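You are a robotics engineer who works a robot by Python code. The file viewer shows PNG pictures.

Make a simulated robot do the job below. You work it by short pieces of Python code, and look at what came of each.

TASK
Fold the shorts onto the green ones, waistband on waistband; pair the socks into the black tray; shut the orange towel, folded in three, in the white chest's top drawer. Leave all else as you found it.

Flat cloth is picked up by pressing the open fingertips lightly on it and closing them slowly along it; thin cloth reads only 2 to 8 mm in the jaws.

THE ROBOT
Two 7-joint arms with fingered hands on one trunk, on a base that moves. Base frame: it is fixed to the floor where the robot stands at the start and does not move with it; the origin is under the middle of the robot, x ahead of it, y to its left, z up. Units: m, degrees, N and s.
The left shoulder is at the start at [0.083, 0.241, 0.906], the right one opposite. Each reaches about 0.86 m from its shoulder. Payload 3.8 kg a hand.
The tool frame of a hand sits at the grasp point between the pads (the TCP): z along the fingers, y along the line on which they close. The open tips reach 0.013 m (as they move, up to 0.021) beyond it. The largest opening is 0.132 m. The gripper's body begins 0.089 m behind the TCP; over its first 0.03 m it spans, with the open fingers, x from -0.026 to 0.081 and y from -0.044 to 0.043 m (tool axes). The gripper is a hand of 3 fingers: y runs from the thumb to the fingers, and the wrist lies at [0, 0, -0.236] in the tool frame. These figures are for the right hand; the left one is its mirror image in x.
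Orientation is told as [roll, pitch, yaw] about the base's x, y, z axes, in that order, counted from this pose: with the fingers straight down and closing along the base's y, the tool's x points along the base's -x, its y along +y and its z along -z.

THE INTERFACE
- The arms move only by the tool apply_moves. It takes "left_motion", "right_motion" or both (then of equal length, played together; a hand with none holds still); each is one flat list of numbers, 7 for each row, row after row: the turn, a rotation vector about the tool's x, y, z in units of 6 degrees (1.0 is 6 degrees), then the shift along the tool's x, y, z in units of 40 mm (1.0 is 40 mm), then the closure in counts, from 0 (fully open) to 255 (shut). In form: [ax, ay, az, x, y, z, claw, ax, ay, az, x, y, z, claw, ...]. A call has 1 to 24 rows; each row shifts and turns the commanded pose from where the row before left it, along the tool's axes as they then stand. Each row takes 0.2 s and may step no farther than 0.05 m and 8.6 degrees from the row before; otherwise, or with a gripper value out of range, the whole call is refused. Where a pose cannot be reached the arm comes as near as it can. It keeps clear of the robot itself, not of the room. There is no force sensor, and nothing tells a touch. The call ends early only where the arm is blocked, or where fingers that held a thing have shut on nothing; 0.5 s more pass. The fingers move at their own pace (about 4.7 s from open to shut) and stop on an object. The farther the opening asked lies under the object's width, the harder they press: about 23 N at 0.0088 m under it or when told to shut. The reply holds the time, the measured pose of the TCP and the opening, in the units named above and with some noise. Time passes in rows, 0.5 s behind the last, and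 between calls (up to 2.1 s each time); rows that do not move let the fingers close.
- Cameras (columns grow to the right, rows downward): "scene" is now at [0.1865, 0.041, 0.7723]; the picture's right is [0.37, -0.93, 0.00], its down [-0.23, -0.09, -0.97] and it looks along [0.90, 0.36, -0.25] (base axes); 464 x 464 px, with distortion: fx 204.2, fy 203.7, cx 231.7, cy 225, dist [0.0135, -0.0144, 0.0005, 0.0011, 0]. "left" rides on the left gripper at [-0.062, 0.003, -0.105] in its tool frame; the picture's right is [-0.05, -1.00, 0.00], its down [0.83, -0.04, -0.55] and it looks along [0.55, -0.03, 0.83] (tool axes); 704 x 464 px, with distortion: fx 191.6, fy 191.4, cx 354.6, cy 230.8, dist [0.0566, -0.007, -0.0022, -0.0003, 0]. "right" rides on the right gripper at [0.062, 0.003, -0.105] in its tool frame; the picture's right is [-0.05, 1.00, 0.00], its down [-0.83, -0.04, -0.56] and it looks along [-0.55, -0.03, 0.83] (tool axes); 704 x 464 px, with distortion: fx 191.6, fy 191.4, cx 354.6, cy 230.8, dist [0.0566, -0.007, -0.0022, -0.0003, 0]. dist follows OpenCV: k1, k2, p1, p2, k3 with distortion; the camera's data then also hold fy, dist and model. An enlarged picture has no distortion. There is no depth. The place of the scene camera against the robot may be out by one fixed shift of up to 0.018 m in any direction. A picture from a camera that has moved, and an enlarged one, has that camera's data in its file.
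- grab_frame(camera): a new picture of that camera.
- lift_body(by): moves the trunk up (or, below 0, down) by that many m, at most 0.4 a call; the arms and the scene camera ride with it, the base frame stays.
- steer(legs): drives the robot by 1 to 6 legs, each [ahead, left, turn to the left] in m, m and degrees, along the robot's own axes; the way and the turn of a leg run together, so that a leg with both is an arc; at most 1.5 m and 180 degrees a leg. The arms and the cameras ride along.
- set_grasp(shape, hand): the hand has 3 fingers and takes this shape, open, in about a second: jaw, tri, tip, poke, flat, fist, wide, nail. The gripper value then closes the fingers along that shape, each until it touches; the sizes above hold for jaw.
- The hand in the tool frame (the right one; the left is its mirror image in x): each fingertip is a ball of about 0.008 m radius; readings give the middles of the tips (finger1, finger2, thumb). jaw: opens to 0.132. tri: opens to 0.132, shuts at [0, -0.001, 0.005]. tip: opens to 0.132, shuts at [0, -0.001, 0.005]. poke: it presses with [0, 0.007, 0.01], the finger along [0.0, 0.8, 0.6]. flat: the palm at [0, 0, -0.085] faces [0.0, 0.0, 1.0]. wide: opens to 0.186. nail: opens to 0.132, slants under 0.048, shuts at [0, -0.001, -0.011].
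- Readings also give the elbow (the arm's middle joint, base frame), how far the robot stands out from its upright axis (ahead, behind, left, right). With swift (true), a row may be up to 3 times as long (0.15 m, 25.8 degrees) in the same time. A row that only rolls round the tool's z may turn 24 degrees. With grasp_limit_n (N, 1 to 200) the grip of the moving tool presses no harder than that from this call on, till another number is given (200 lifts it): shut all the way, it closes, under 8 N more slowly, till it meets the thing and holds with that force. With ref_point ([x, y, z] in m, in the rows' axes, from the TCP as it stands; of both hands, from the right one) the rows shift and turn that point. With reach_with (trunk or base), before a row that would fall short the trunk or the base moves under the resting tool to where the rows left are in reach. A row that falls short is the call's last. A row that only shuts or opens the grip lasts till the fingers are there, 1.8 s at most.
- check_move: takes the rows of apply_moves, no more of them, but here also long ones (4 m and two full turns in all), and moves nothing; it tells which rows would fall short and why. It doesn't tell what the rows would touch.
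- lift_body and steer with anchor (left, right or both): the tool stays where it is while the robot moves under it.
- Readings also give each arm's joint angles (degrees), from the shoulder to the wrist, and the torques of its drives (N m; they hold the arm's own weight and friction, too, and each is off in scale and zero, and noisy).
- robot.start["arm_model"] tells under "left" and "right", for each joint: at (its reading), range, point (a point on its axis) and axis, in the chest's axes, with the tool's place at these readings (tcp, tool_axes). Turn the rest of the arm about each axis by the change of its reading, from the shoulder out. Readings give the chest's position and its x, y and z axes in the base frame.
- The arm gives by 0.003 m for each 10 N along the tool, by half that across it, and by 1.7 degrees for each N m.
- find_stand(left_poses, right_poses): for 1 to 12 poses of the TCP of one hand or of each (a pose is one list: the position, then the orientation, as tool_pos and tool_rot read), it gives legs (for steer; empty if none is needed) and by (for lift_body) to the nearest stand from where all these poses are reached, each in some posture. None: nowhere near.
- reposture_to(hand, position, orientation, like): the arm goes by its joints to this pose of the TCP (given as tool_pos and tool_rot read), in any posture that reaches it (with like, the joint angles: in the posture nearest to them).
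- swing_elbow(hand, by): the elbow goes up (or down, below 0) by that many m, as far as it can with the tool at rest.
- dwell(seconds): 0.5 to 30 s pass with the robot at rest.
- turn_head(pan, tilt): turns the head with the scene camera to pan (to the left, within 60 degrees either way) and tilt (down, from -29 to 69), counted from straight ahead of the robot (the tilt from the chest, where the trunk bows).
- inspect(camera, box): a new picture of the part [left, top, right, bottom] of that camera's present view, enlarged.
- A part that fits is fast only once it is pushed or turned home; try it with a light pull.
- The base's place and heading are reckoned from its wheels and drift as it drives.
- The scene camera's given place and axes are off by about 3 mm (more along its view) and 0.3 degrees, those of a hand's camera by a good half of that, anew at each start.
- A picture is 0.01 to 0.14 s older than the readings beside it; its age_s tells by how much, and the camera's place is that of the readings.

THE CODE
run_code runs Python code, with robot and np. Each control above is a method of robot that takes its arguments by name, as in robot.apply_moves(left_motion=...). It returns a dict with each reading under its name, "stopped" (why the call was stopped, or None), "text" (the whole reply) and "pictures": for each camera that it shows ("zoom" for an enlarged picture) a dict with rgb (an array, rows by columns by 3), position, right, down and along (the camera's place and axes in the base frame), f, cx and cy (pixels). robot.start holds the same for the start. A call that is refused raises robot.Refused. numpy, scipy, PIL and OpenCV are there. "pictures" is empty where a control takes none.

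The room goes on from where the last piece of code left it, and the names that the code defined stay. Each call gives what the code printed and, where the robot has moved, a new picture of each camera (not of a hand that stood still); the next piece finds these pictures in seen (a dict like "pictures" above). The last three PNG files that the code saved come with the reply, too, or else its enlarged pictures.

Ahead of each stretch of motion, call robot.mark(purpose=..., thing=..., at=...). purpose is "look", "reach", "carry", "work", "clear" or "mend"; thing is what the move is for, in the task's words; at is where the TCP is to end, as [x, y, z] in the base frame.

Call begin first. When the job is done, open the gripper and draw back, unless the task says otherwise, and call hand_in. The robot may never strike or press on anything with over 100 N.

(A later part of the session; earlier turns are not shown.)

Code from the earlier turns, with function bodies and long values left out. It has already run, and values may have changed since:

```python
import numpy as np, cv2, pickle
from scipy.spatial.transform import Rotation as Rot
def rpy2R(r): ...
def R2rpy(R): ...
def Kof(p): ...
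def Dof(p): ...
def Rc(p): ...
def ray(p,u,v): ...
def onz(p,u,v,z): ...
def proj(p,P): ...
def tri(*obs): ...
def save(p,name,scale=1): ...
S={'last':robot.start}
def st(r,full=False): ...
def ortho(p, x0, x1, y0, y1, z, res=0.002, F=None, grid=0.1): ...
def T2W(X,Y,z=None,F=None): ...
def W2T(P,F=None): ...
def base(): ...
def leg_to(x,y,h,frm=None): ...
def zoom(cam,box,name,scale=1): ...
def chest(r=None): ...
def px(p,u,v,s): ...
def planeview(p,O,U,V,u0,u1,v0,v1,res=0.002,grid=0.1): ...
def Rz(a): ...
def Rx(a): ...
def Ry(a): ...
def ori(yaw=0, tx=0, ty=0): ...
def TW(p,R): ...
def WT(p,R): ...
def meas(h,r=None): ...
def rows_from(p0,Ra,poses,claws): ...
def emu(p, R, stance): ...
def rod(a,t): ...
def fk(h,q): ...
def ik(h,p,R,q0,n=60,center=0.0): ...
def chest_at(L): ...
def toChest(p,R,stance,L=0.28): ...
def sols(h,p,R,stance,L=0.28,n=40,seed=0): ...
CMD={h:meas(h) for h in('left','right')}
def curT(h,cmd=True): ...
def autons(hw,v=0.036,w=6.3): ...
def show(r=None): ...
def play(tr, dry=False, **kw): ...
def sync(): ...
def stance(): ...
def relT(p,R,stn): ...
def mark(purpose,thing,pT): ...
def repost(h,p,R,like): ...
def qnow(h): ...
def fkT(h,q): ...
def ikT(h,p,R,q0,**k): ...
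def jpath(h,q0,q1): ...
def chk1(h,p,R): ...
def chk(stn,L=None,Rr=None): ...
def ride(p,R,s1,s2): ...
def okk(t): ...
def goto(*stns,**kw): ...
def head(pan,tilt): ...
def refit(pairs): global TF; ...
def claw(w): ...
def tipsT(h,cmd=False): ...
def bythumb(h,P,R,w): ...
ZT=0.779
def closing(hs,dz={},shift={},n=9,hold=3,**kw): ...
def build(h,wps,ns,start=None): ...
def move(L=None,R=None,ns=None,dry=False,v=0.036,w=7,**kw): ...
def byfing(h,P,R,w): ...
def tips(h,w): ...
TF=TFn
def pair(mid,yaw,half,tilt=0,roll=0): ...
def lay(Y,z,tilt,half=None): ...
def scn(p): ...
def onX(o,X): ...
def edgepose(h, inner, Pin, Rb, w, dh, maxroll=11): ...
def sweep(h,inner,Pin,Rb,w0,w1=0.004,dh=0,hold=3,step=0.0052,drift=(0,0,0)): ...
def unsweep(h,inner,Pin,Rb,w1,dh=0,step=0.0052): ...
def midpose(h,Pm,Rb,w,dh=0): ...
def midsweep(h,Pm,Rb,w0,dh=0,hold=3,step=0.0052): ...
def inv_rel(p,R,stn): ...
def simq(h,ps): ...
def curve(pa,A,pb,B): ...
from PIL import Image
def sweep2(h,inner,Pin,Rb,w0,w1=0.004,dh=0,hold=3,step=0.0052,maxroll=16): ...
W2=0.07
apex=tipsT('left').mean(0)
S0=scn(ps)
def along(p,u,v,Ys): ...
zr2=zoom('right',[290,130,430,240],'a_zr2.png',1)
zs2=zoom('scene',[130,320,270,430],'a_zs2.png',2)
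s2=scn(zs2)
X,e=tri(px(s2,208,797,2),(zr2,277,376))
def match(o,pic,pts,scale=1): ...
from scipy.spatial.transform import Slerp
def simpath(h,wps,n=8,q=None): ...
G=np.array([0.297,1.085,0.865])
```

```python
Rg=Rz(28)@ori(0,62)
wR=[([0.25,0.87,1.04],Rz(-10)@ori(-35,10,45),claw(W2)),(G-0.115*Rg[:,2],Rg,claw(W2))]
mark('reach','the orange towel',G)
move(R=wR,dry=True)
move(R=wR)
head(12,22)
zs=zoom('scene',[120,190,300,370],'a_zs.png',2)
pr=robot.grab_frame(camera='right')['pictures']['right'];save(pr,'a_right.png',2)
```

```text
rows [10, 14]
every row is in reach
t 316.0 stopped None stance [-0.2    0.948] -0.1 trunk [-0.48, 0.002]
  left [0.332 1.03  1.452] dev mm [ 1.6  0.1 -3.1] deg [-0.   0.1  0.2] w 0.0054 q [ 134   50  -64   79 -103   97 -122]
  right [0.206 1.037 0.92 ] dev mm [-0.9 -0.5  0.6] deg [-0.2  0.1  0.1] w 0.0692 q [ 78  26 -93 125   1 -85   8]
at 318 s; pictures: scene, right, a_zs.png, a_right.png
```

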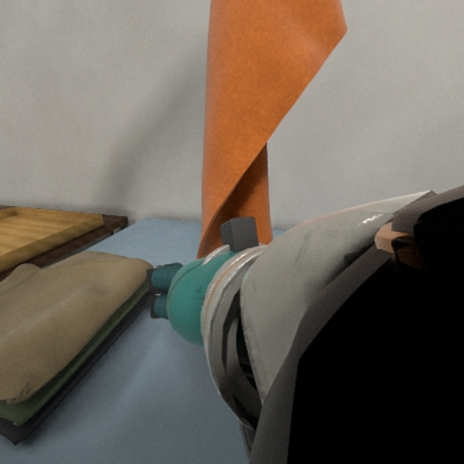

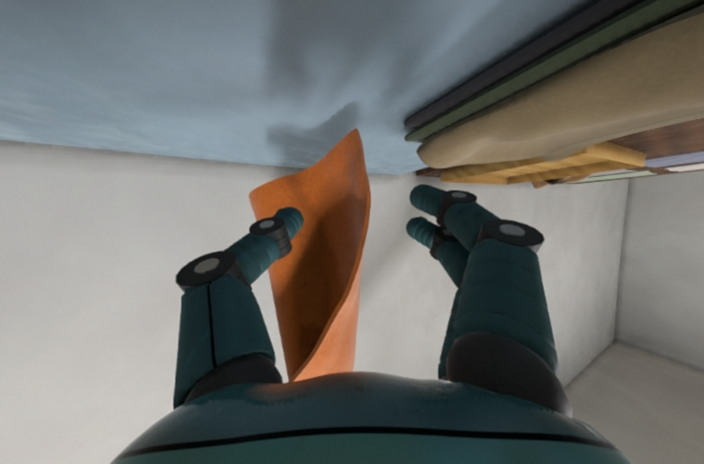

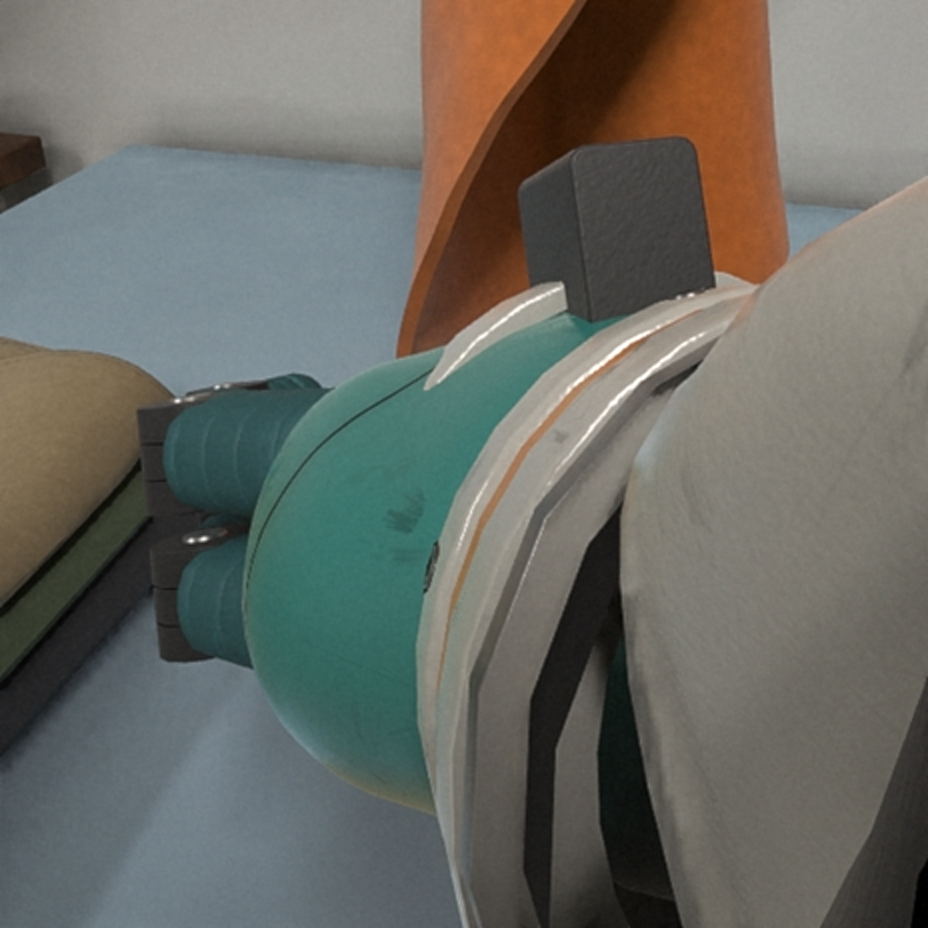

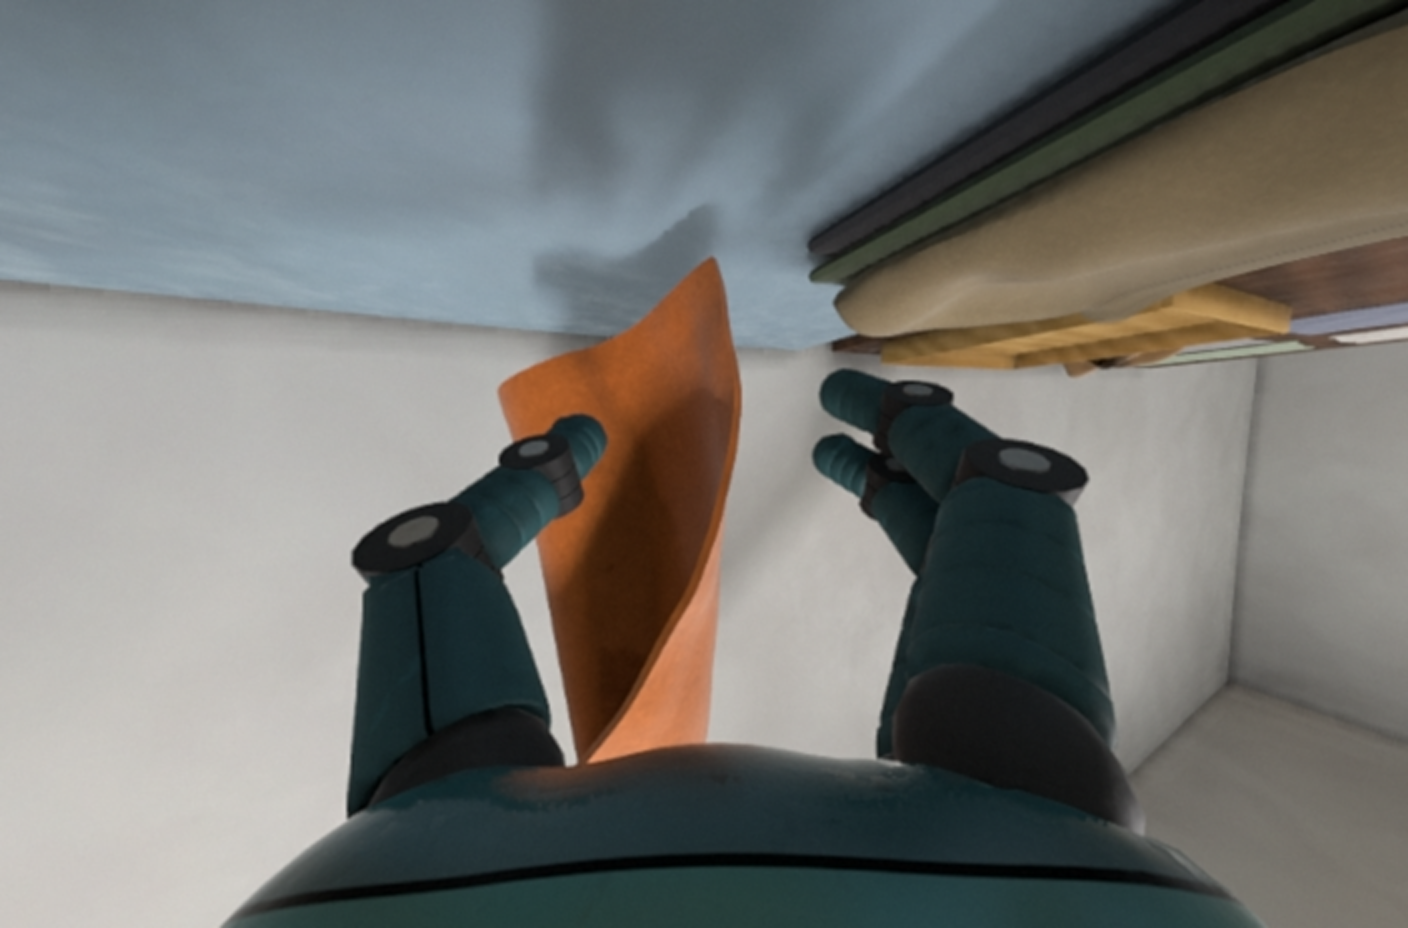

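```python
def onsph(o,r):
    a,d=ray(*o);a=W2T(a);d=Rz(-TF[2])@d
    ts=np.linspace(0.05,0.35,301);P=a+ts[:,None]*d;return P
P=onsph(px(pr,713,257,2),0.64)
for x in (0.27,0.28,0.29,0.30,0.31): 
    i=np.argmin(abs(P[:,0]-x));print(P[i].round(3),np.linalg.norm(P[i]-apex).round(3))
for sc,uv in [(S0,px(S0,345,833,2)[1:]),(s2,px(s2,208,797,2)[1:])]:
    X,e=tri(px(pr,713,257,2),(sc,*uv));print(W2T(X),e)
for uv in [(175,650),(165,570),(200,440)]: print('long',match(px(s2,*uv,2),pr,[(713,257),(725,310),(740,390),(730,480),(700,570),(650,660)],2))
for uv in [(270,700),(330,605),(400,488)]: print('short',match(px(s2,*uv,2),pr,[(713,257),(680,285),(630,330),(570,352),(502,382)],2))
```

```text
[0.27  1.074 0.837] 0.621
[0.28  1.079 0.832] 0.625
[0.29  1.084 0.828] 0.629
[0.3   1.09  0.823] 0.634
[0.31  1.095 0.818] 0.639
[0.305 1.086 0.824] [0.0059, 0.0059]
[0.295 1.09  0.824] [0.0026, 0.0026]
long (array([0.264, 1.083, 0.884]), 0.0026, array([734., 359.]))
long (array([0.268, 1.087, 0.895]), 0.0023, array([739., 383.]))
long (array([0.273, 1.085, 0.916]), 0.0, array([736., 424.]))
short (array([0.317, 1.088, 0.824]), 0.0001, array([697., 271.]))
short (array([0.337, 1.08 , 0.83 ]), 0.0002, array([674., 291.]))
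short (array([0.367, 1.072, 0.837]), 0.0002, array([648., 314.]))
at 318 s; pictures: none, as the robot has not moved
```

```python
G=np.array([0.301,1.081,0.864]);Rg=Rz(19)@ori(0,64)
wR=[(G-0.035*Rg[:,2],Rz(23)@ori(0,63),claw(0.055)),(G,Rg,claw(0.035)),(G,Rg,255),(G,Rg,255)]
move(R=wR,ns=[3,3,1,2],dry=True)
move(R=wR,ns=[3,3,1,2])
print(S['last']['right_fingertips'])
zr=zoom('right',[270,130,450,290],'a_zr.png')
```

```text
rows [3, 3, 1, 2]
every row is in reach
t 321.8 stopped None stance [-0.2    0.948] -0.1 trunk [-0.48, 0.002]
  left [0.332 1.03  1.452] dev mm [ 1.6 -0.1 -3.1] deg [-0.   0.1  0.2] w 0.0054 q [ 134   50  -64   79 -103   97 -122]
  right [0.3   1.08  0.865] dev mm [-0.9 -0.9  0.5] deg [0.2 0.4 0.1] w 0.0 q [ 75  14 -92  95  -1 -76  10]
[[0.0115, 0.0049, 0.0061], [-0.012, 0.0062, 0.0067], [0.0004, -0.0067, 0.0055]]
at 323 s; pictures: scene, right, a_zr.png
```

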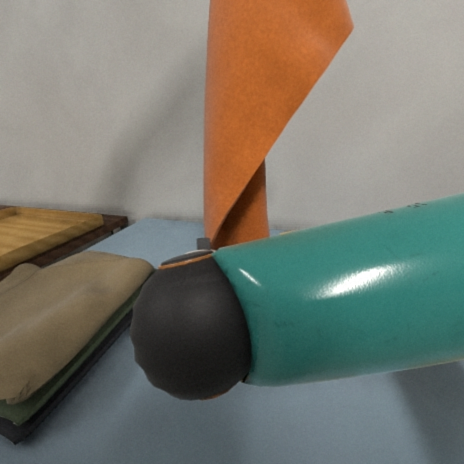

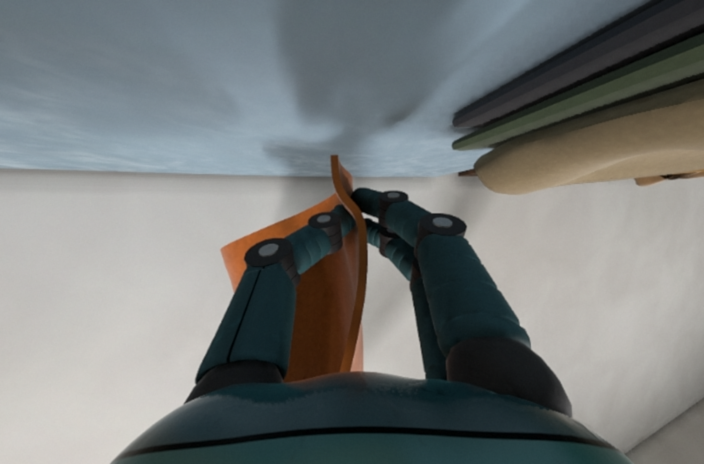

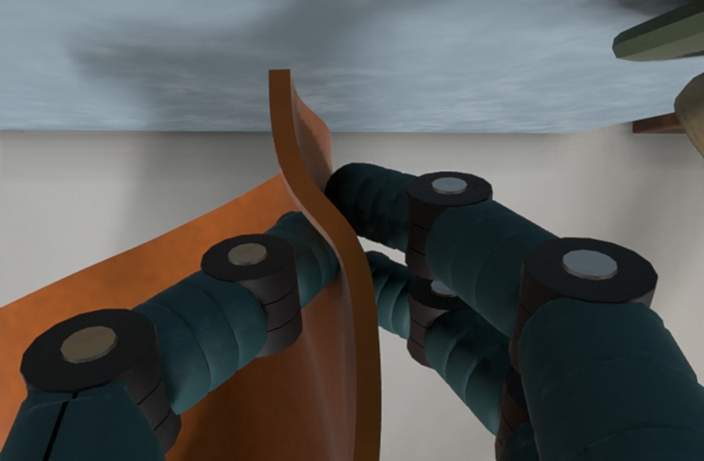

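```python
wL=[([0.35,1.05,1.40],ori(-78,48),255),([0.39,1.08,1.26],ori(-50,33,-8),255),([0.40,1.09,1.12],ori(-20,18,-15),255)]
wR=[([0.275,0.90,0.895],Rz(22)@ori(0,48),255),([0.30,0.69,0.99],Rz(28)@ori(0,30),255),([0.37,0.535,1.11],Rz(35)@ori(0,22),255)]
ns=[6,7,7]
a=build('left',wL,ns)[0];b=build('right',wR,ns)[0]
print([round(float(np.linalg.norm(x[0]-y[0])),3) for x,y in zip(a,b)],np.linalg.norm(curT('left')[0]-curT('right')[0]))
move(L=wL,R=wR,ns=ns,dry=True)
```

```text
[0.584, 0.573, 0.561, 0.55, 0.541, 0.532, 0.522, 0.51, 0.499, 0.49, 0.484, 0.482, 0.483, 0.486, 0.491, 0.501, 0.514, 0.529, 0.544, 0.556] 0.593904874538002
rows [6, 7, 7]
every row is in reach
at 325 s; pictures: scene
```

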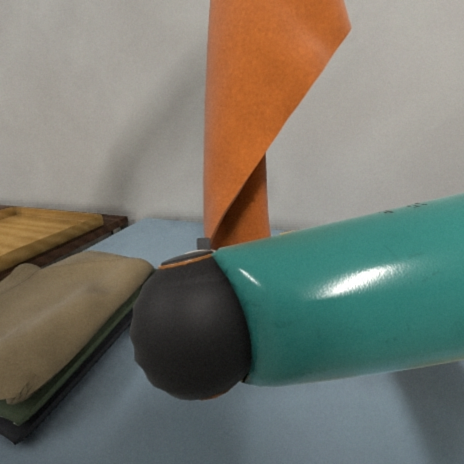

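```python
wL=[([0.35,1.05,1.425],ori(-78,48),255),([0.39,1.085,1.30],ori(-50,33,-8),255),([0.40,1.09,1.13],ori(-20,18,-15),255)]
wR=[([0.275,0.89,0.895],Rz(22)@ori(0,48),255),([0.30,0.665,0.99],Rz(28)@ori(0,30),255),([0.37,0.522,1.12],Rz(35)@ori(0,22),255)]
a=build('left',wL,ns)[0];b=build('right',wR,ns)[0]
print([round(float(np.linalg.norm(x[0]-y[0])),3) for x,y in zip(a,b)])
mark('work','the orange towel',wR[-1][0])
move(L=wL,R=wR,ns=ns)
head(-12,18)
ps=robot.grab_frame(camera='scene')['pictures']['scene'];save(ps,'a_scene.png',2)
```

```text
[0.587, 0.579, 0.572, 0.566, 0.562, 0.559, 0.554, 0.547, 0.541, 0.535, 0.532, 0.531, 0.53, 0.528, 0.527, 0.53, 0.537, 0.547, 0.559, 0.569]
t 329.7 stopped None stance [-0.2    0.948] -0.1 trunk [-0.48, 0.002]
  left [0.401 1.088 1.127] dev mm [ 1.2 -2.1 -3.2] deg [-0.   0.1 -0.1] w 0.0049 q [ 98  55 -63  78 -85  82 -64]
  right [0.371 0.522 1.12 ] dev mm [ 0.7 -0.4 -0.4] deg [ 0.1  0.3 -0. ] w 0.0 q [ 108   82  -95   69  120  -75 -118]
at 332 s; pictures: scene, right, left, a_scene.png
```

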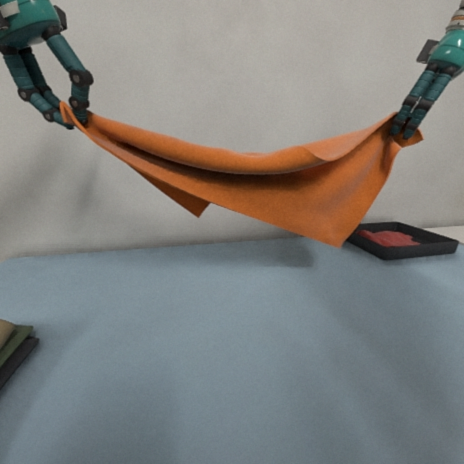

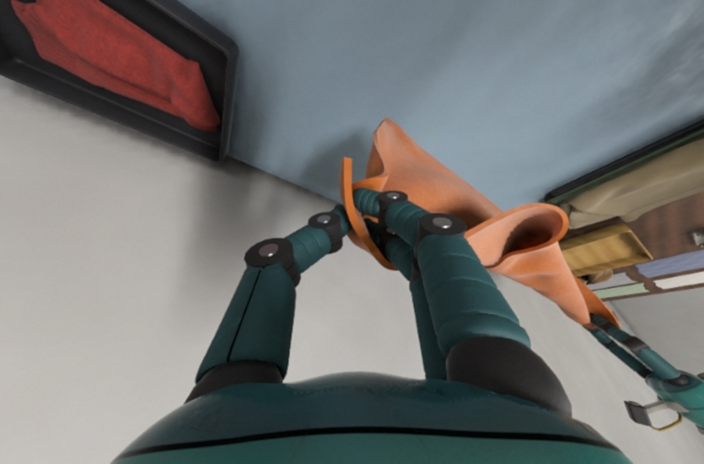

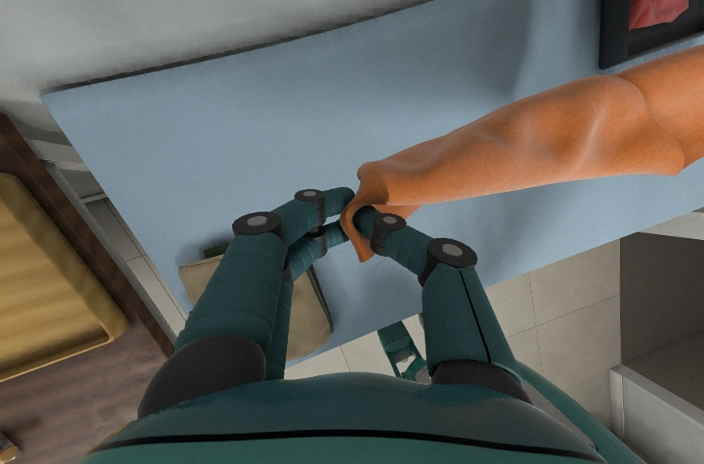

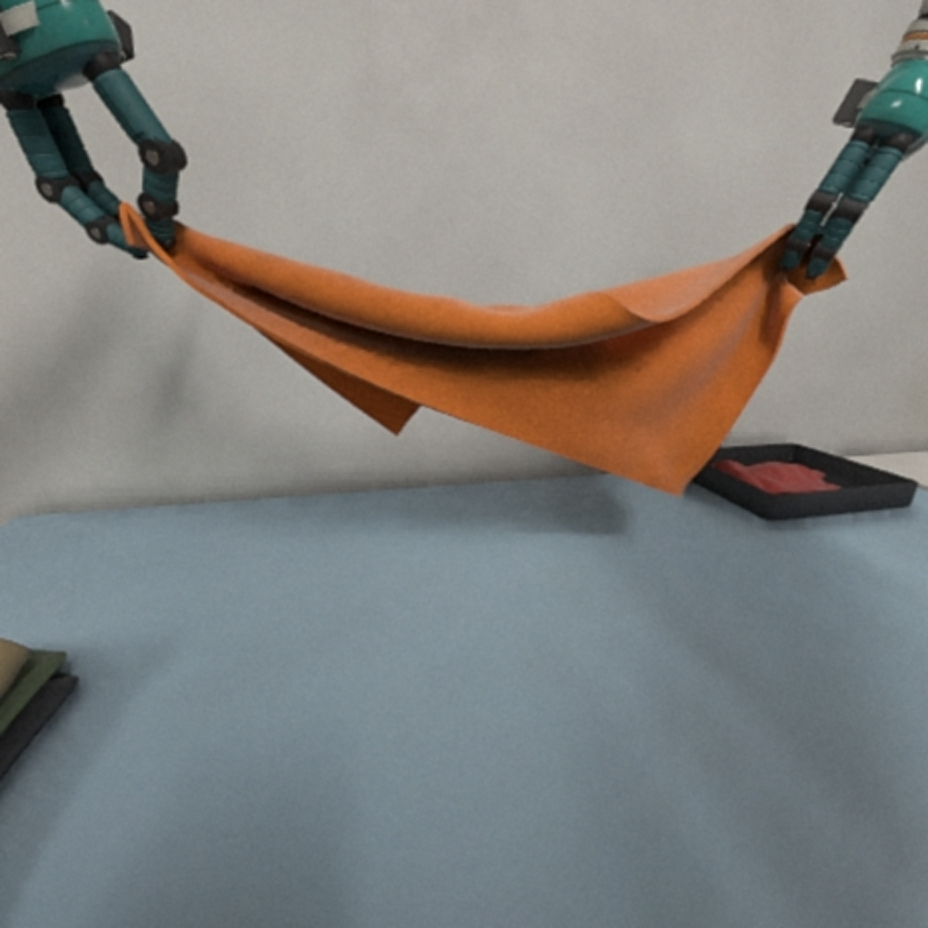

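```python
s=scn(ps);pr=robot.grab_frame(camera='right')['pictures']['right']
X,e=tri(px(s,683,495,2),(pr,386,118));C1=W2T(X);print('C1',C1,e,C1-tipsT('right').mean(0),np.linalg.norm(C1-tipsT('right').mean(0)))
print('B',W2T(onX(*px(s,398,435,2),0.42)) if False else '')
o,d=ray(*px(s,398,435,2));o=W2T(o);d=Rz(-TF[2])@d;B=o+d*(0.42-o[0])/d[0];print('B',B,np.linalg.norm(B-tipsT('left').mean(0)))
zs=zoom('scene',[280,90,440,270],'a_zs.png',2)
save(pr,'a_right.png',2)
```

```text
C1 [0.389 0.595 0.88 ] [0.002, 0.002] [ 0.017  0.071 -0.234] 0.24536770465652466
B 
B [0.42  0.916 0.962] 0.2387455734356396
at 332 s; pictures: a_zs.png, a_right.png
```

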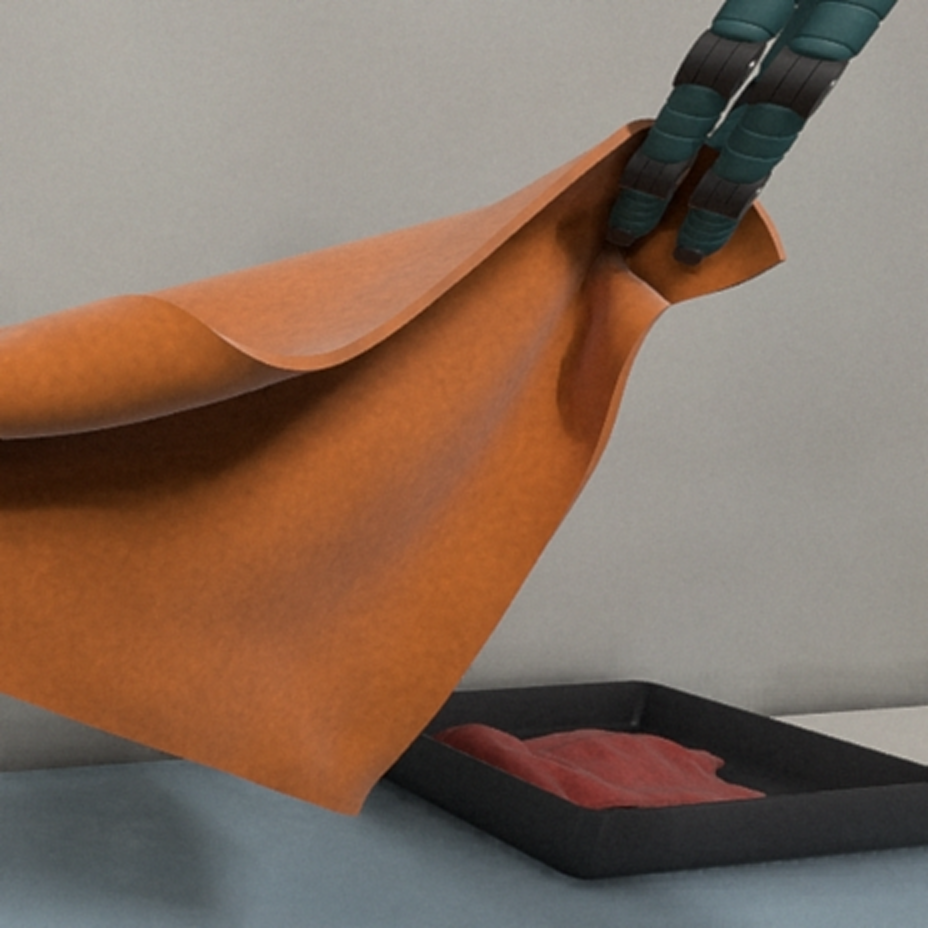

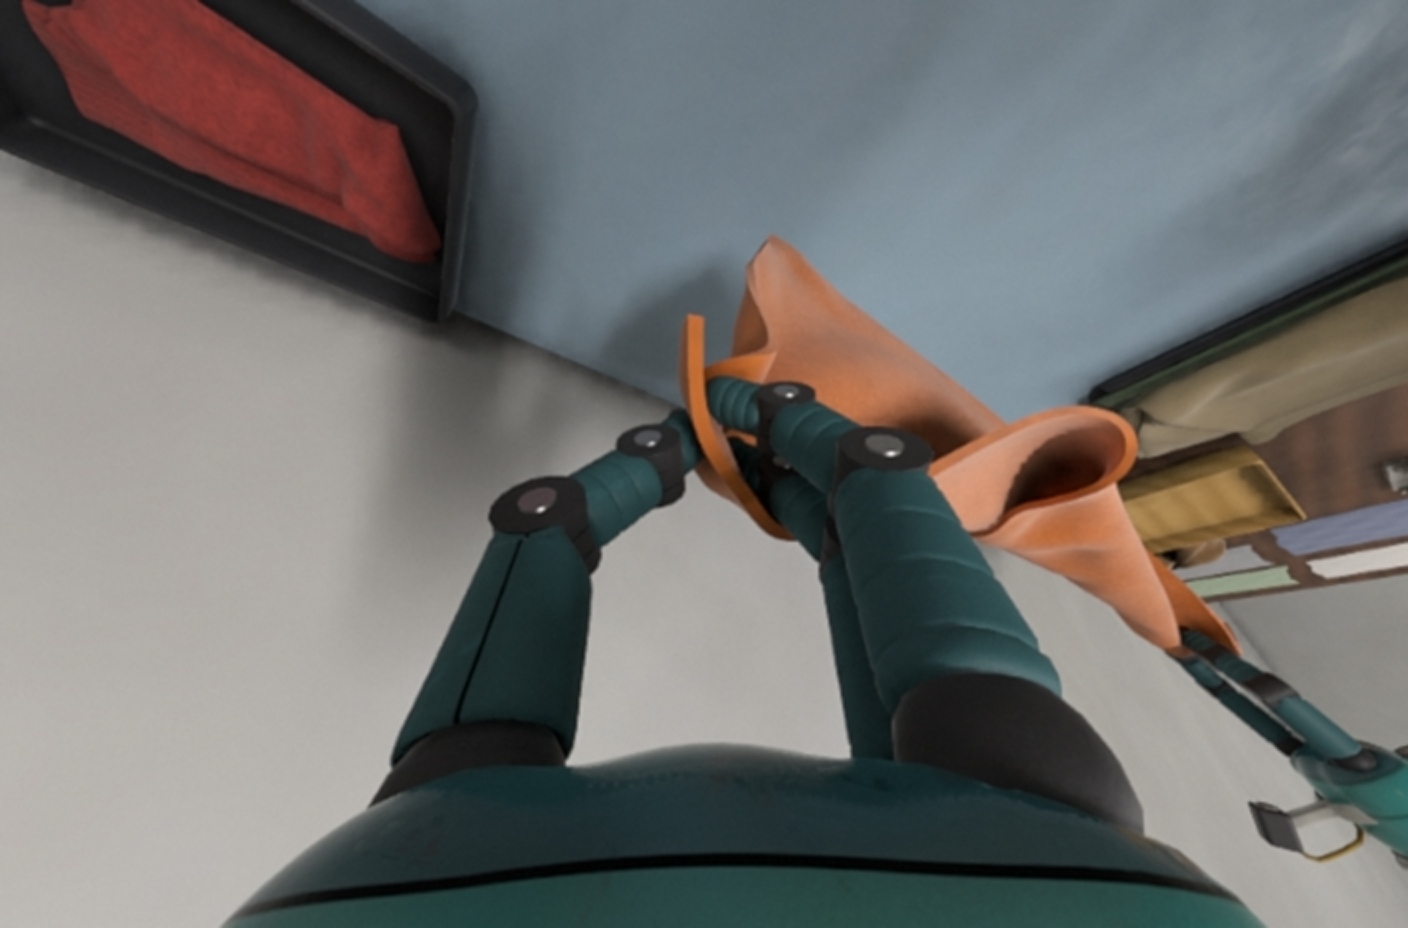

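```python
dd=np.array([0.25,0.97,0]);nn=np.array([0.97,-0.25,0])
Ra=np.array([0.205,0.70,1.036]);La=Ra+0.565*dd+[0,0,0.01]
Rb_=Ra+0.225*nn+[0,0,-0.215];Lb=Rb_+0.56*dd+[0,0,0.005]
print(La,Rb_,Lb)
w1=dict(L=[(La,ori(-30,18,-15),255)],R=[(Ra,Rz(35)@ori(0,12),255)],ns=[10])
mark('work','the orange towel',Rb_)
move(**w1,dry=True)
print(chk(stance(),[(La,ori(-30,18,-15)),(Lb,ori(-35,42,-10))],[(Ra,Rz(35)@ori(0,12)),(Rb_,ori(25,12,22))]))
```

```text
[0.346 1.248 1.046] [0.423 0.644 0.821] [0.563 1.187 0.826]
rows [10]
every row is in reach
every row is in reach
at 332 s; pictures: scene
```

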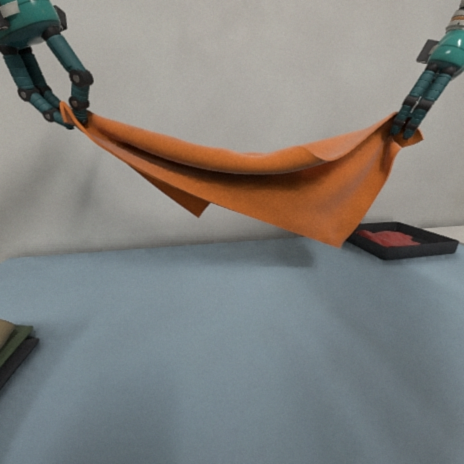

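```python
wL=[(La+[0.01,-0.03,0.025],ori(-28,18,-15),255),(La+[0.008,0,-0.008],ori(-30,18,-15),255),(La+0.035*nn+[0,0,-0.04],ori(-31,22,-14),255),(Lb,ori(-35,42,-10),255)]
wR=[(Ra+[0.02,-0.03,0.025],Rz(35)@ori(0,13),255),(Ra+[0.008,0,-0.008],Rz(35)@ori(0,12),255),(Ra+0.035*nn+[0,0,-0.04],ori(33,10,9),255),(Rb_,ori(25,12,22),255)]
move(L=wL,R=wR,ns=[8,4,3,9])
head(-10,28)
zs=zoom('scene',[100,130,400,430],'a_zs.png',2)
```

```text
t 336.9 stopped None stance [-0.2    0.948] -0.1 trunk [-0.48, 0.002]
  left [0.564 1.184 0.823] dev mm [ 0.8 -3.  -3.4] deg [-0.1  0.2 -0. ] w 0.0048 q [  72   32  -66   34 -102   31 -110]
  right [0.423 0.643 0.821] dev mm [ 0.3 -0.9  0.1] deg [0.1 0.2 0.2] w 0.0 q [  77   52  -88   48  126  -54 -117]
at 338 s; pictures: scene, right, left, a_zs.png
```

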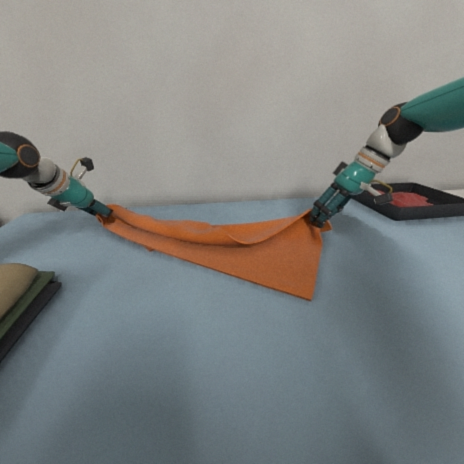

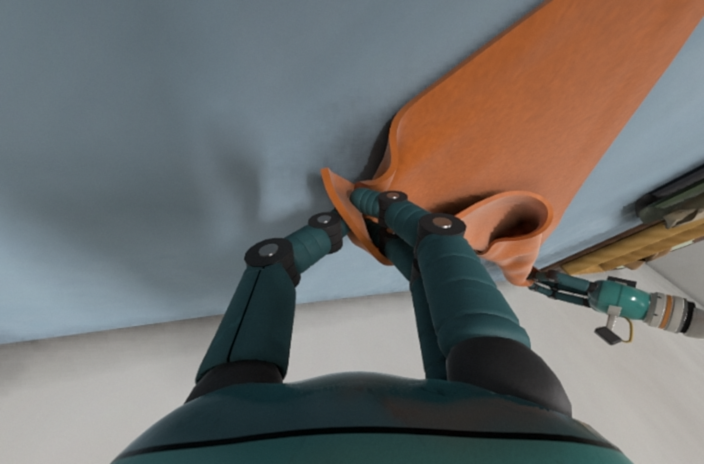

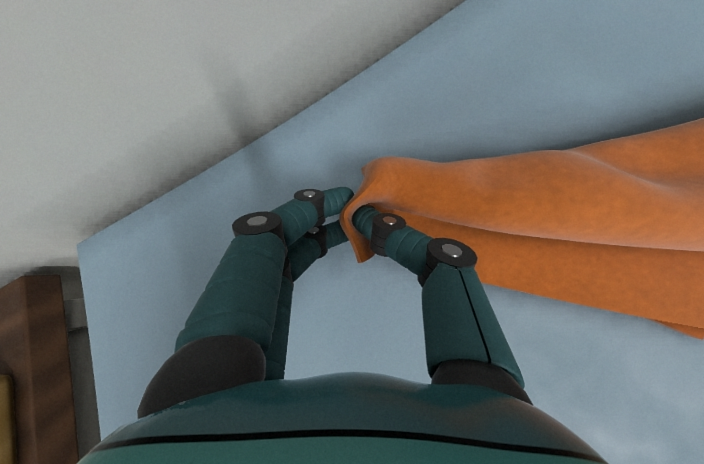

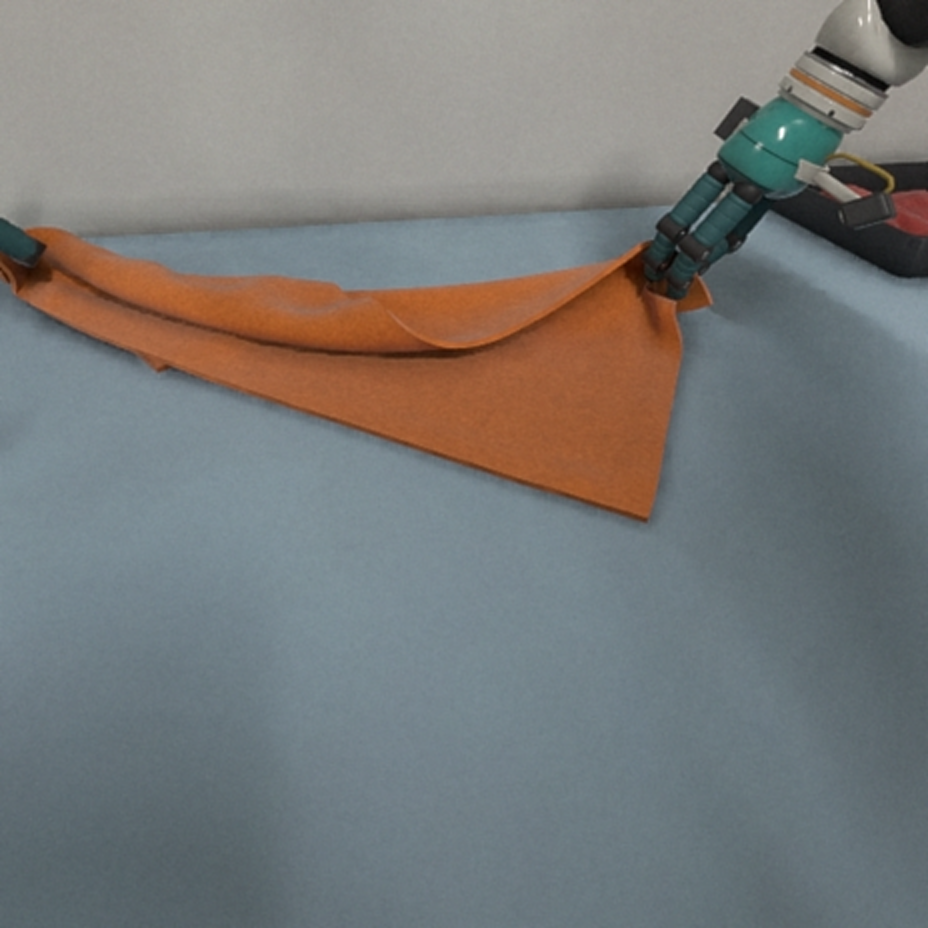

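```python
s=scn(zs);f=lambda u,v:W2T(onz(*px(s,u,v,2),ZT+0.004))[:2]
C1=f(648,516);e1=f(678,380);e2=f(400,441);print(C1,e1,e2)
ue=(e1-C1)/np.linalg.norm(e1-C1);un=(e2-C1)/np.linalg.norm(e2-C1);print(ue,un,np.degrees(np.arctan2(*ue[::-1])),np.degrees(np.arctan2(*un[::-1])))
print(np.linalg.norm(C1-tipsT('right').mean(0)[:2]))
un=np.array([-ue[1],ue[0]]);yaw=np.degrees(np.arctan2(un[1],un[0]))-90
W1=0.058
gL=dict(h='left',inner='fingers',Pin=list(C1+0.028*ue+0.061*un)+[0.787],Rb=Rz(yaw)@ori(0,6))
pL,RL=edgepose(**gL,w=W1,dh=0.003);trL=sweep(**gL,w0=W1,dh=0.003)
print(yaw,pL,(pL+tips('left',W1)@RL.T).round(3))
pr_,Rr_=curT('right')
print(chk(stance(),[([0.42,1.0,0.92],ori(-30,20)),(pL+[0,0,0.04],RL),(pL,RL),trL[0][-1]],[(pr_,Rr_)]*4))
```

```text
[0.231 0.763] [0.345 0.676] [0.316 0.889]
[ 0.794 -0.608] [0.559 0.829] -37.43950462988659 56.0034893757828
0.22629244458748293
-37.439504629886585 [0.268 0.766 0.791] [[0.3   0.788 0.79 ]
 [0.281 0.802 0.787]
 [0.246 0.736 0.784]]
every row is in reach
at 338 s; pictures: scene
```

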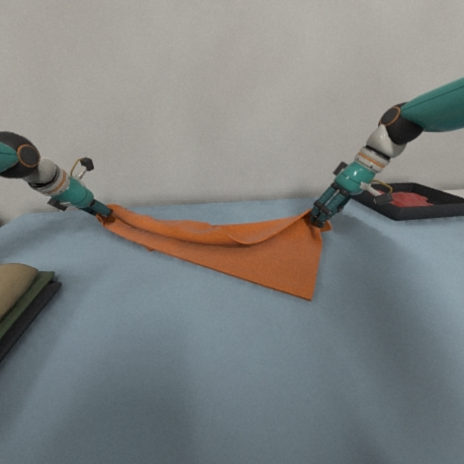

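```python
gL=dict(h='left',inner='fingers',Pin=list(C1+0.028*ue+0.061*un)+[0.7875],Rb=Rz(yaw)@ori(0,2))
pL,RL=edgepose(**gL,w=W1,dh=0.003);trL=sweep(**gL,w0=W1,dh=0.003)
print(chk(stance(),[(pL+[0,0,0.04],RL),(pL,RL),trL[0][-1]],[(pr_,Rr_)]*3))
p0,R0_=curT('left')
mark('clear','the orange towel',p0+[-0.04,0.01,0.05])
move(L=[(p0,R0_,claw(0.032)),(p0-0.055*R0_[:,2]+[0,0,0.015],R0_,claw(0.045))],ns=[1,2])
mark('reach','the orange towel',pL)
move(L=[([0.39,0.99,0.905],ori(-36,20),claw(W1)),(pL+[0,0,0.035],RL,claw(W1))],ns=[6,8])
pl=robot.grab_frame(camera='left')['pictures']['left']
Image.fromarray(ortho(pl,0.18,0.40,0.66,0.90,ZT+0.004,0.0004,F=TF,grid=0.02)).save('a_o.png')
print(tipsT('left'))
```

```text
left hand would fall short: row 2, 3 (row 2: the arm would meet the robot's body; short by 0.011 m and 0.0 degrees; the last pose is in reach with the trunk moved by -0.1 m; with reach_with the robot looks for a place from which the rows are in reach)
t 340.1 stopped None stance [-0.2    0.948] -0.1 trunk [-0.48, 0.002]
  left [0.528 1.193 0.876] dev mm [ 1.1 -2.3 -4.6] deg [-0.   0.2  0. ] w 0.0437 q [  72   48  -70   63 -115   37  -85]
  right [0.424 0.643 0.82 ] dev mm [ 0.5 -0.9 -0.8] deg [0.  0.2 0.1] w 0.0 q [  77   52  -88   49  126  -54 -117]
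t 343.7 stopped None stance [-0.2    0.948] -0.1 trunk [-0.48, 0.002]
  left [0.268 0.763 0.823] dev mm [ 0.6 -2.8 -2.8] deg [-0.1  0.2  0.2] w 0.0563 q [  92  -14  -75   28 -104   79  -66]
  right [0.424 0.643 0.821] dev mm [ 0.3 -0.8 -0.3] deg [0.  0.2 0.1] w 0.0 q [  77   52  -88   49  126  -54 -117]
[[0.3   0.784 0.82 ]
 [0.28  0.799 0.819]
 [0.246 0.733 0.817]]
at 344 s; pictures: scene, left, a_o.png
```

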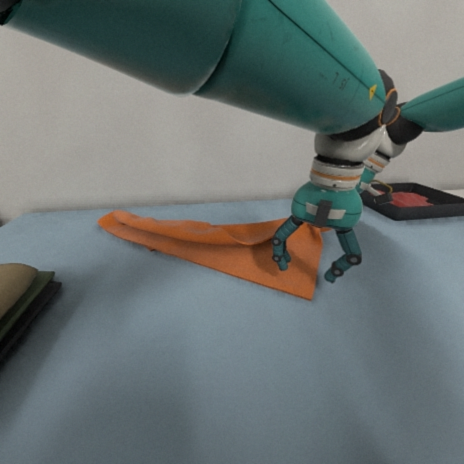

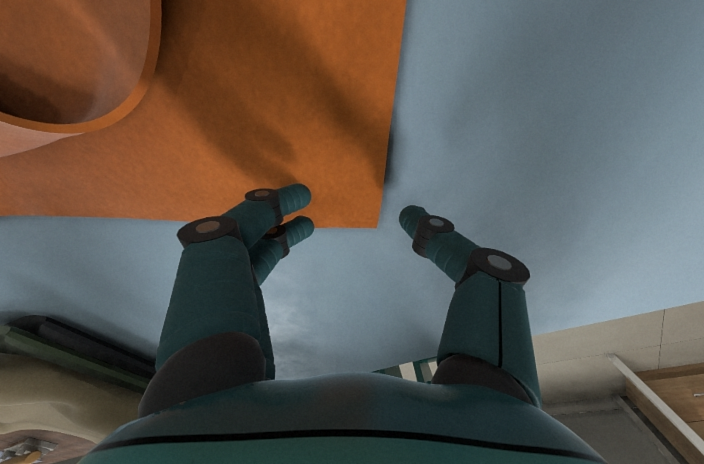

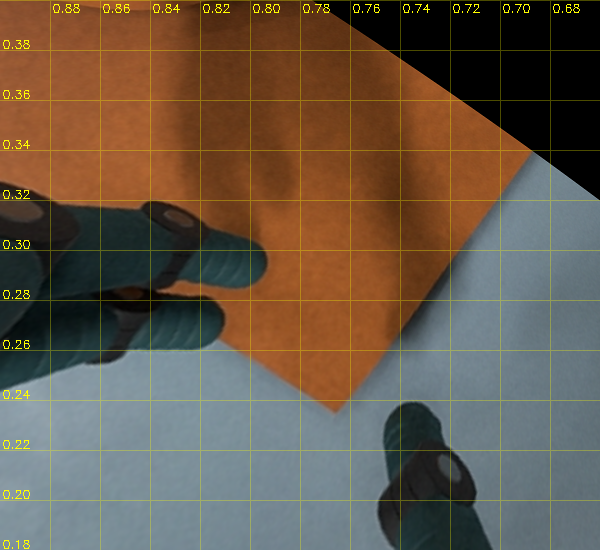

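```python
sync()
C1=np.array([0.235,0.765]);ue=np.array([0.806,-0.591]);un=np.array([0.591,0.806]);yaw=-36
for t in (4,6,8,10):
    gL=dict(h='left',inner='fingers',Pin=list(C1+0.028*ue+0.061*un)+[0.7872],Rb=Rz(yaw)@ori(0,t))
    pL,RL=edgepose(**gL,w=W1,dh=0.003);trL=sweep(**gL,w0=W1,dh=0.003)
    print(t,end=' ');play({'left':([(pL,RL)]+trL[0],[claw(W1)]+trL[1])},dry=True) if False else print(chk(stance(),[(pL,RL)]+trL[0][::3],None)[:130])
```

```text
4 every row is in reach
6 every row is in reach
8 every row is in reach
10 every row is in reach
at 344 s; pictures: scene
```

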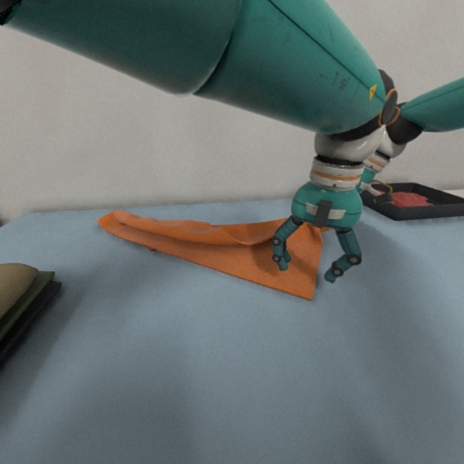

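```python
gL=dict(h='left',inner='fingers',Pin=list(C1+0.028*ue+0.061*un)+[0.7865],Rb=Rz(yaw)@ori(0,6))
pL,RL=edgepose(**gL,w=W1,dh=0.0025);trL=sweep(**gL,w0=W1,dh=0.0025)
move(L=[(pL+[0,0,0.008],RL,claw(W1)),(pL,RL,claw(W1))],ns=[1,2])
print(tipsT('left'))
play({'left':trL},dry=True)
zs=zoom('scene',[255,225,365,335],'a_zs.png',1)
```

```text
t 344.8 stopped None stance [-0.2    0.948] -0.1 trunk [-0.48, 0.002]
  left [0.272 0.768 0.794] dev mm [-0.1 -0.2  3.8] deg [-0.5 -0.1 -0.1] w 0.0568 q [  87  -10  -78   38 -108   73  -59]
  right [0.423 0.643 0.82 ] dev mm [-0.4  0.5 -0.3] deg [0. 0. 0.] w 0.0 q [  77   52  -88   48  126  -54 -117]
[[0.303 0.79  0.792]
 [0.284 0.805 0.79 ]
 [0.251 0.737 0.788]]
every row is in reach
at 345 s; pictures: scene, left, a_zs.png
```

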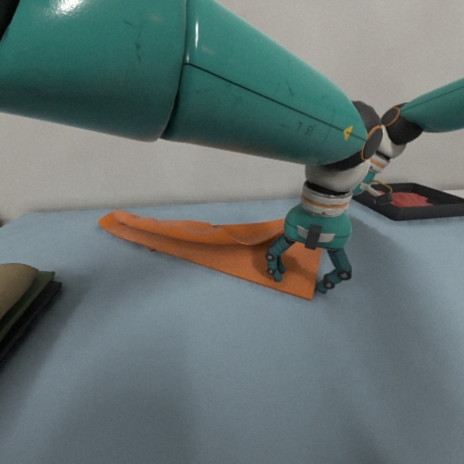

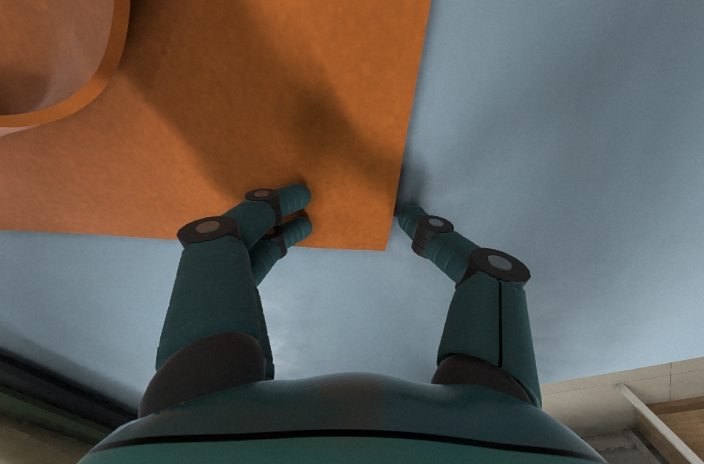

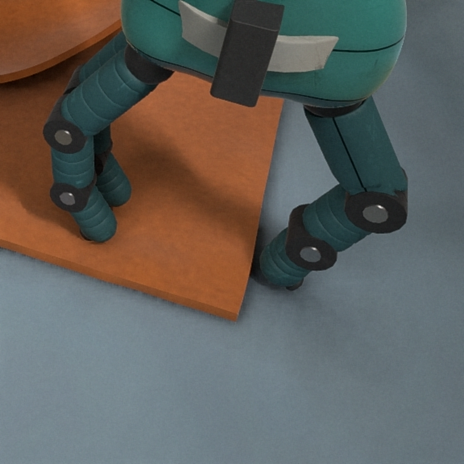

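```python
trL=sweep(**gL,w0=W1,dh=0.0037)
play({'left':trL})
print(tipsT('left'),S['last']['left_fingertips'])
zs=zoom('scene',[235,215,345,325],'a_zs.png',1)
zl=zoom('left',[270,140,450,290],'a_zl.png')
```

```text
t 348.1 stopped None stance [-0.2    0.948] -0.1 trunk [-0.48, 0.002]
  left [0.29  0.792 0.792] dev mm [ 0.1 -0.5  2.5] deg [-0.3 -0.2 -0.1] w 0.0094 q [  88  -10  -82   36 -110   75  -58]
  right [0.423 0.643 0.821] dev mm [-0.2 -0.2  0.4] deg [0. 0. 0.] w 0.0 q [  77   52  -88   49  126  -54 -117]
[[0.306 0.793 0.791]
 [0.285 0.807 0.788]
 [0.287 0.787 0.79 ]] [[-0.0124, 0.0088, 0.0039], [0.0127, 0.0083, 0.0036], [-0.0005, -0.0067, 0.0009]]
at 348 s; pictures: scene, left, a_zs.png, a_zl.png
```

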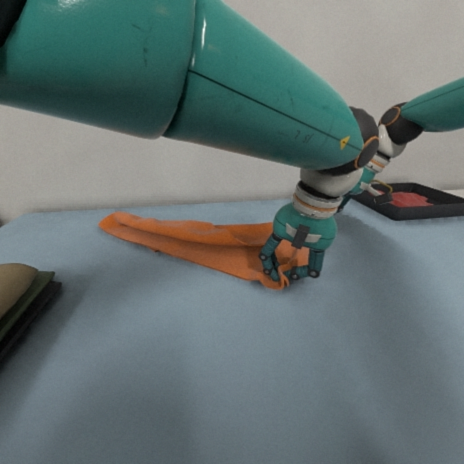

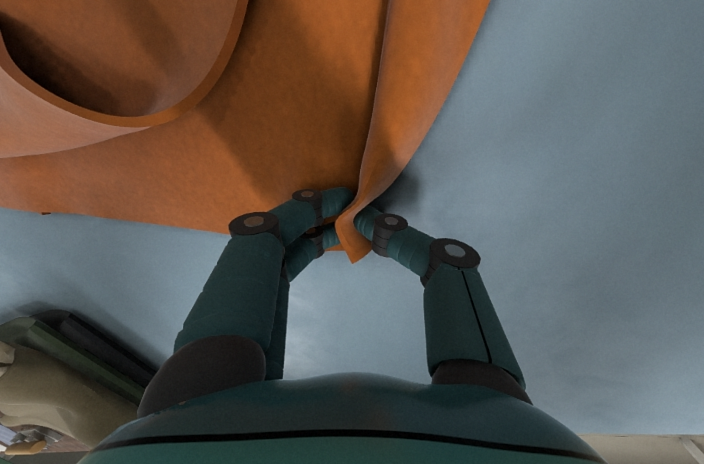

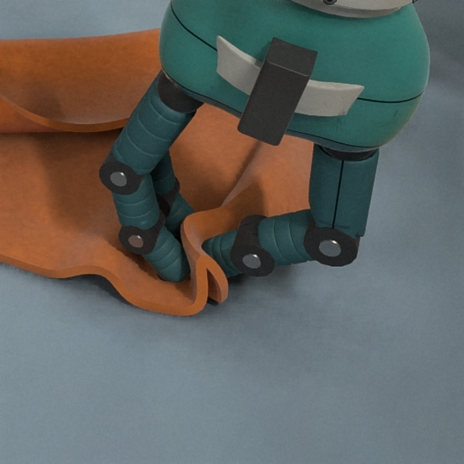

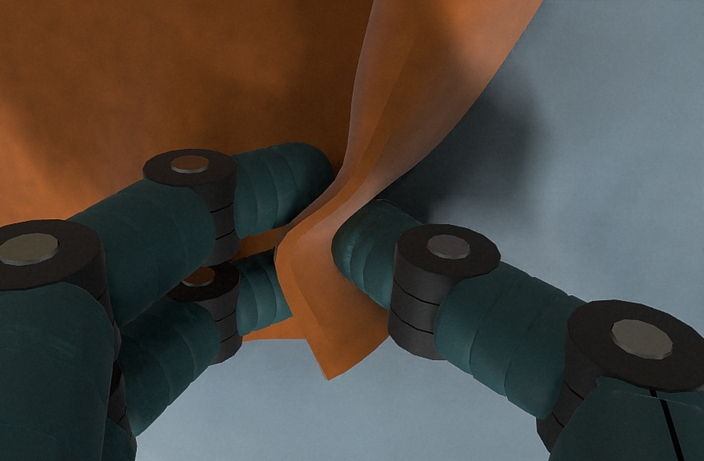

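```python
sync();CMD['left']=TW(curT('left')[0]-[0,0,0.0025],curT('left')[1])
RY=lambda a:ori(0,a)@ori(0,0).T
oL=lambda t:ori(-90,t)
oR=lambda t,ty=60:RY(t)@ori(-90,0,ty)
YC=0.92;HS=0.116
wL=[([0.29,0.81,0.86],ori(-40,5),255),([0.30,0.93,1.08],ori(-65,22),255),([0.27,1.02,1.28],oL(45),255),([0.22,YC+HS,1.42],oL(62),255)]
wR=[([0.415,0.645,0.875],ori(10,12,24),255),([0.38,0.725,1.08],ori(-35,15,38),255),([0.30,0.795,1.28],ori(-72,18,52),255),([0.22,YC-HS,1.42],oR(35,62),255)]
lay=[(0.11,1.37,70,45),(0.3,1.18,45,25),(0.52,0.96,35,20),(0.355,0.81,-5,-10)]
LL=[([x,YC+HS,z],oL(a)) for x,z,a,b in lay];LR=[([x,YC-HS,z],oR(b,58)) for x,z,a,b in lay]
for x in simpath('left',wL+LL):print('L',x)
for x in simpath('right',wR+LR):print('R',x)
print(chk(stance(),[w[:2] for w in wL]+LL,[w[:2] for w in wR]+LR))
ns=[3,7,7,6]
a=build('left',wL,ns)[0];b=build('right',wR,ns)[0]
print([round(float(np.linalg.norm(x[0]-y[0])),3) for x,y in zip(a,b)])
move(L=wL,R=wR,ns=ns,dry=True)
```

```text
L ([93, 2, -79, 52, -99, 79, -61], 0.0)
L ([111, 36, -78, 94, -95, 85, -73], 0.0)
L ([130, 59, -75, 112, -94, 90, -97], 0.0)
L ([144, 64, -72, 112, -95, 95, -100], 0.0)
L ([152, 65, -67, 137, -89, 102, -76], 0.0)
L ([122, 60, -84, 120, -106, 80, -90], 0.0)
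L ([98, 31, -92, 57, -105, 54, -124], 0.0)
L ([87, 26, -89, 52, -82, 75, -138], 0.0)
R ([77, 59, -80, 58, 120, -58, -96], 0.0)
R ([88, 72, -71, 80, 127, -63, -35], 0.0)
R ([100, 80, -61, 93, 137, -64, 20], 0.0)
R ([102, 84, -44, 94, 143, -66, 30], 0.0)
R ([84, 110, -28, 124, 153, -49, 24], 0.0)
R ([71, 77, -42, 100, 132, -56, 20], 0.0)
R ([83, 26, -47, 4, 127, -80, -29], 0.04)
R ([61, 32, -48, 30, 125, -82, -5], 0.031)
right hand would fall short: row 7, 8 (row 7: the arm is stretched; short by 0.052 m and 1.0 degrees; another posture of the arm reaches the last pose; with reach_with the robot looks for a place from which the rows are in reach)
[0.204, 0.205, 0.208, 0.21, 0.213, 0.214, 0.216, 0.217, 0.219, 0.22, 0.221, 0.222, 0.223, 0.224, 0.225, 0.226, 0.227, 0.228, 0.229, 0.23, 0.231, 0.231, 0.232]
rows [3, 7, 7, 6]
every row is in reach
at 348 s; pictures: scene
```

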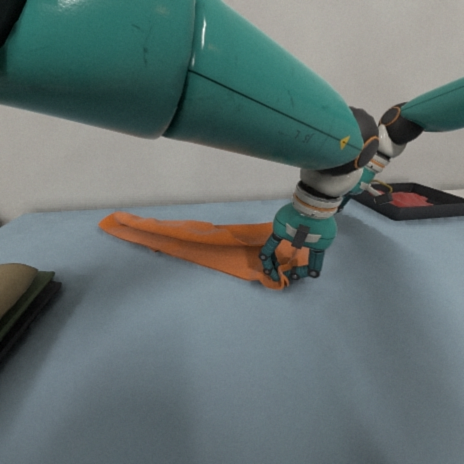

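```python
wL[-1]=([0.24,YC+HS,1.42],oL(60),255);wR[-1]=([0.24,YC-HS,1.42],oR(35,62),255)
mark('carry','the orange towel',wL[-1][0])
move(L=wL,R=wR,ns=[3,7,7,7])
head(-3,-8)
ps=robot.grab_frame(camera='scene')['pictures']['scene'];save(ps,'a_scene.png',2)
```

```text
t 353.4 stopped None stance [-0.2    0.948] -0.1 trunk [-0.48, 0.002]
  left [0.242 1.034 1.421] dev mm [ 1.9 -1.6  1.3] deg [ 0.   0.3 -0.2] w 0.0054 q [ 135   60  -62  107 -100  101 -105]
  right [0.24  0.803 1.42 ] dev mm [ 0.1 -1.1 -0.2] deg [ 0.1  0.1 -0.1] w 0.0 q [119  86 -69  91 153 -62  19]
at 356 s; pictures: scene, right, left, a_scene.png
```

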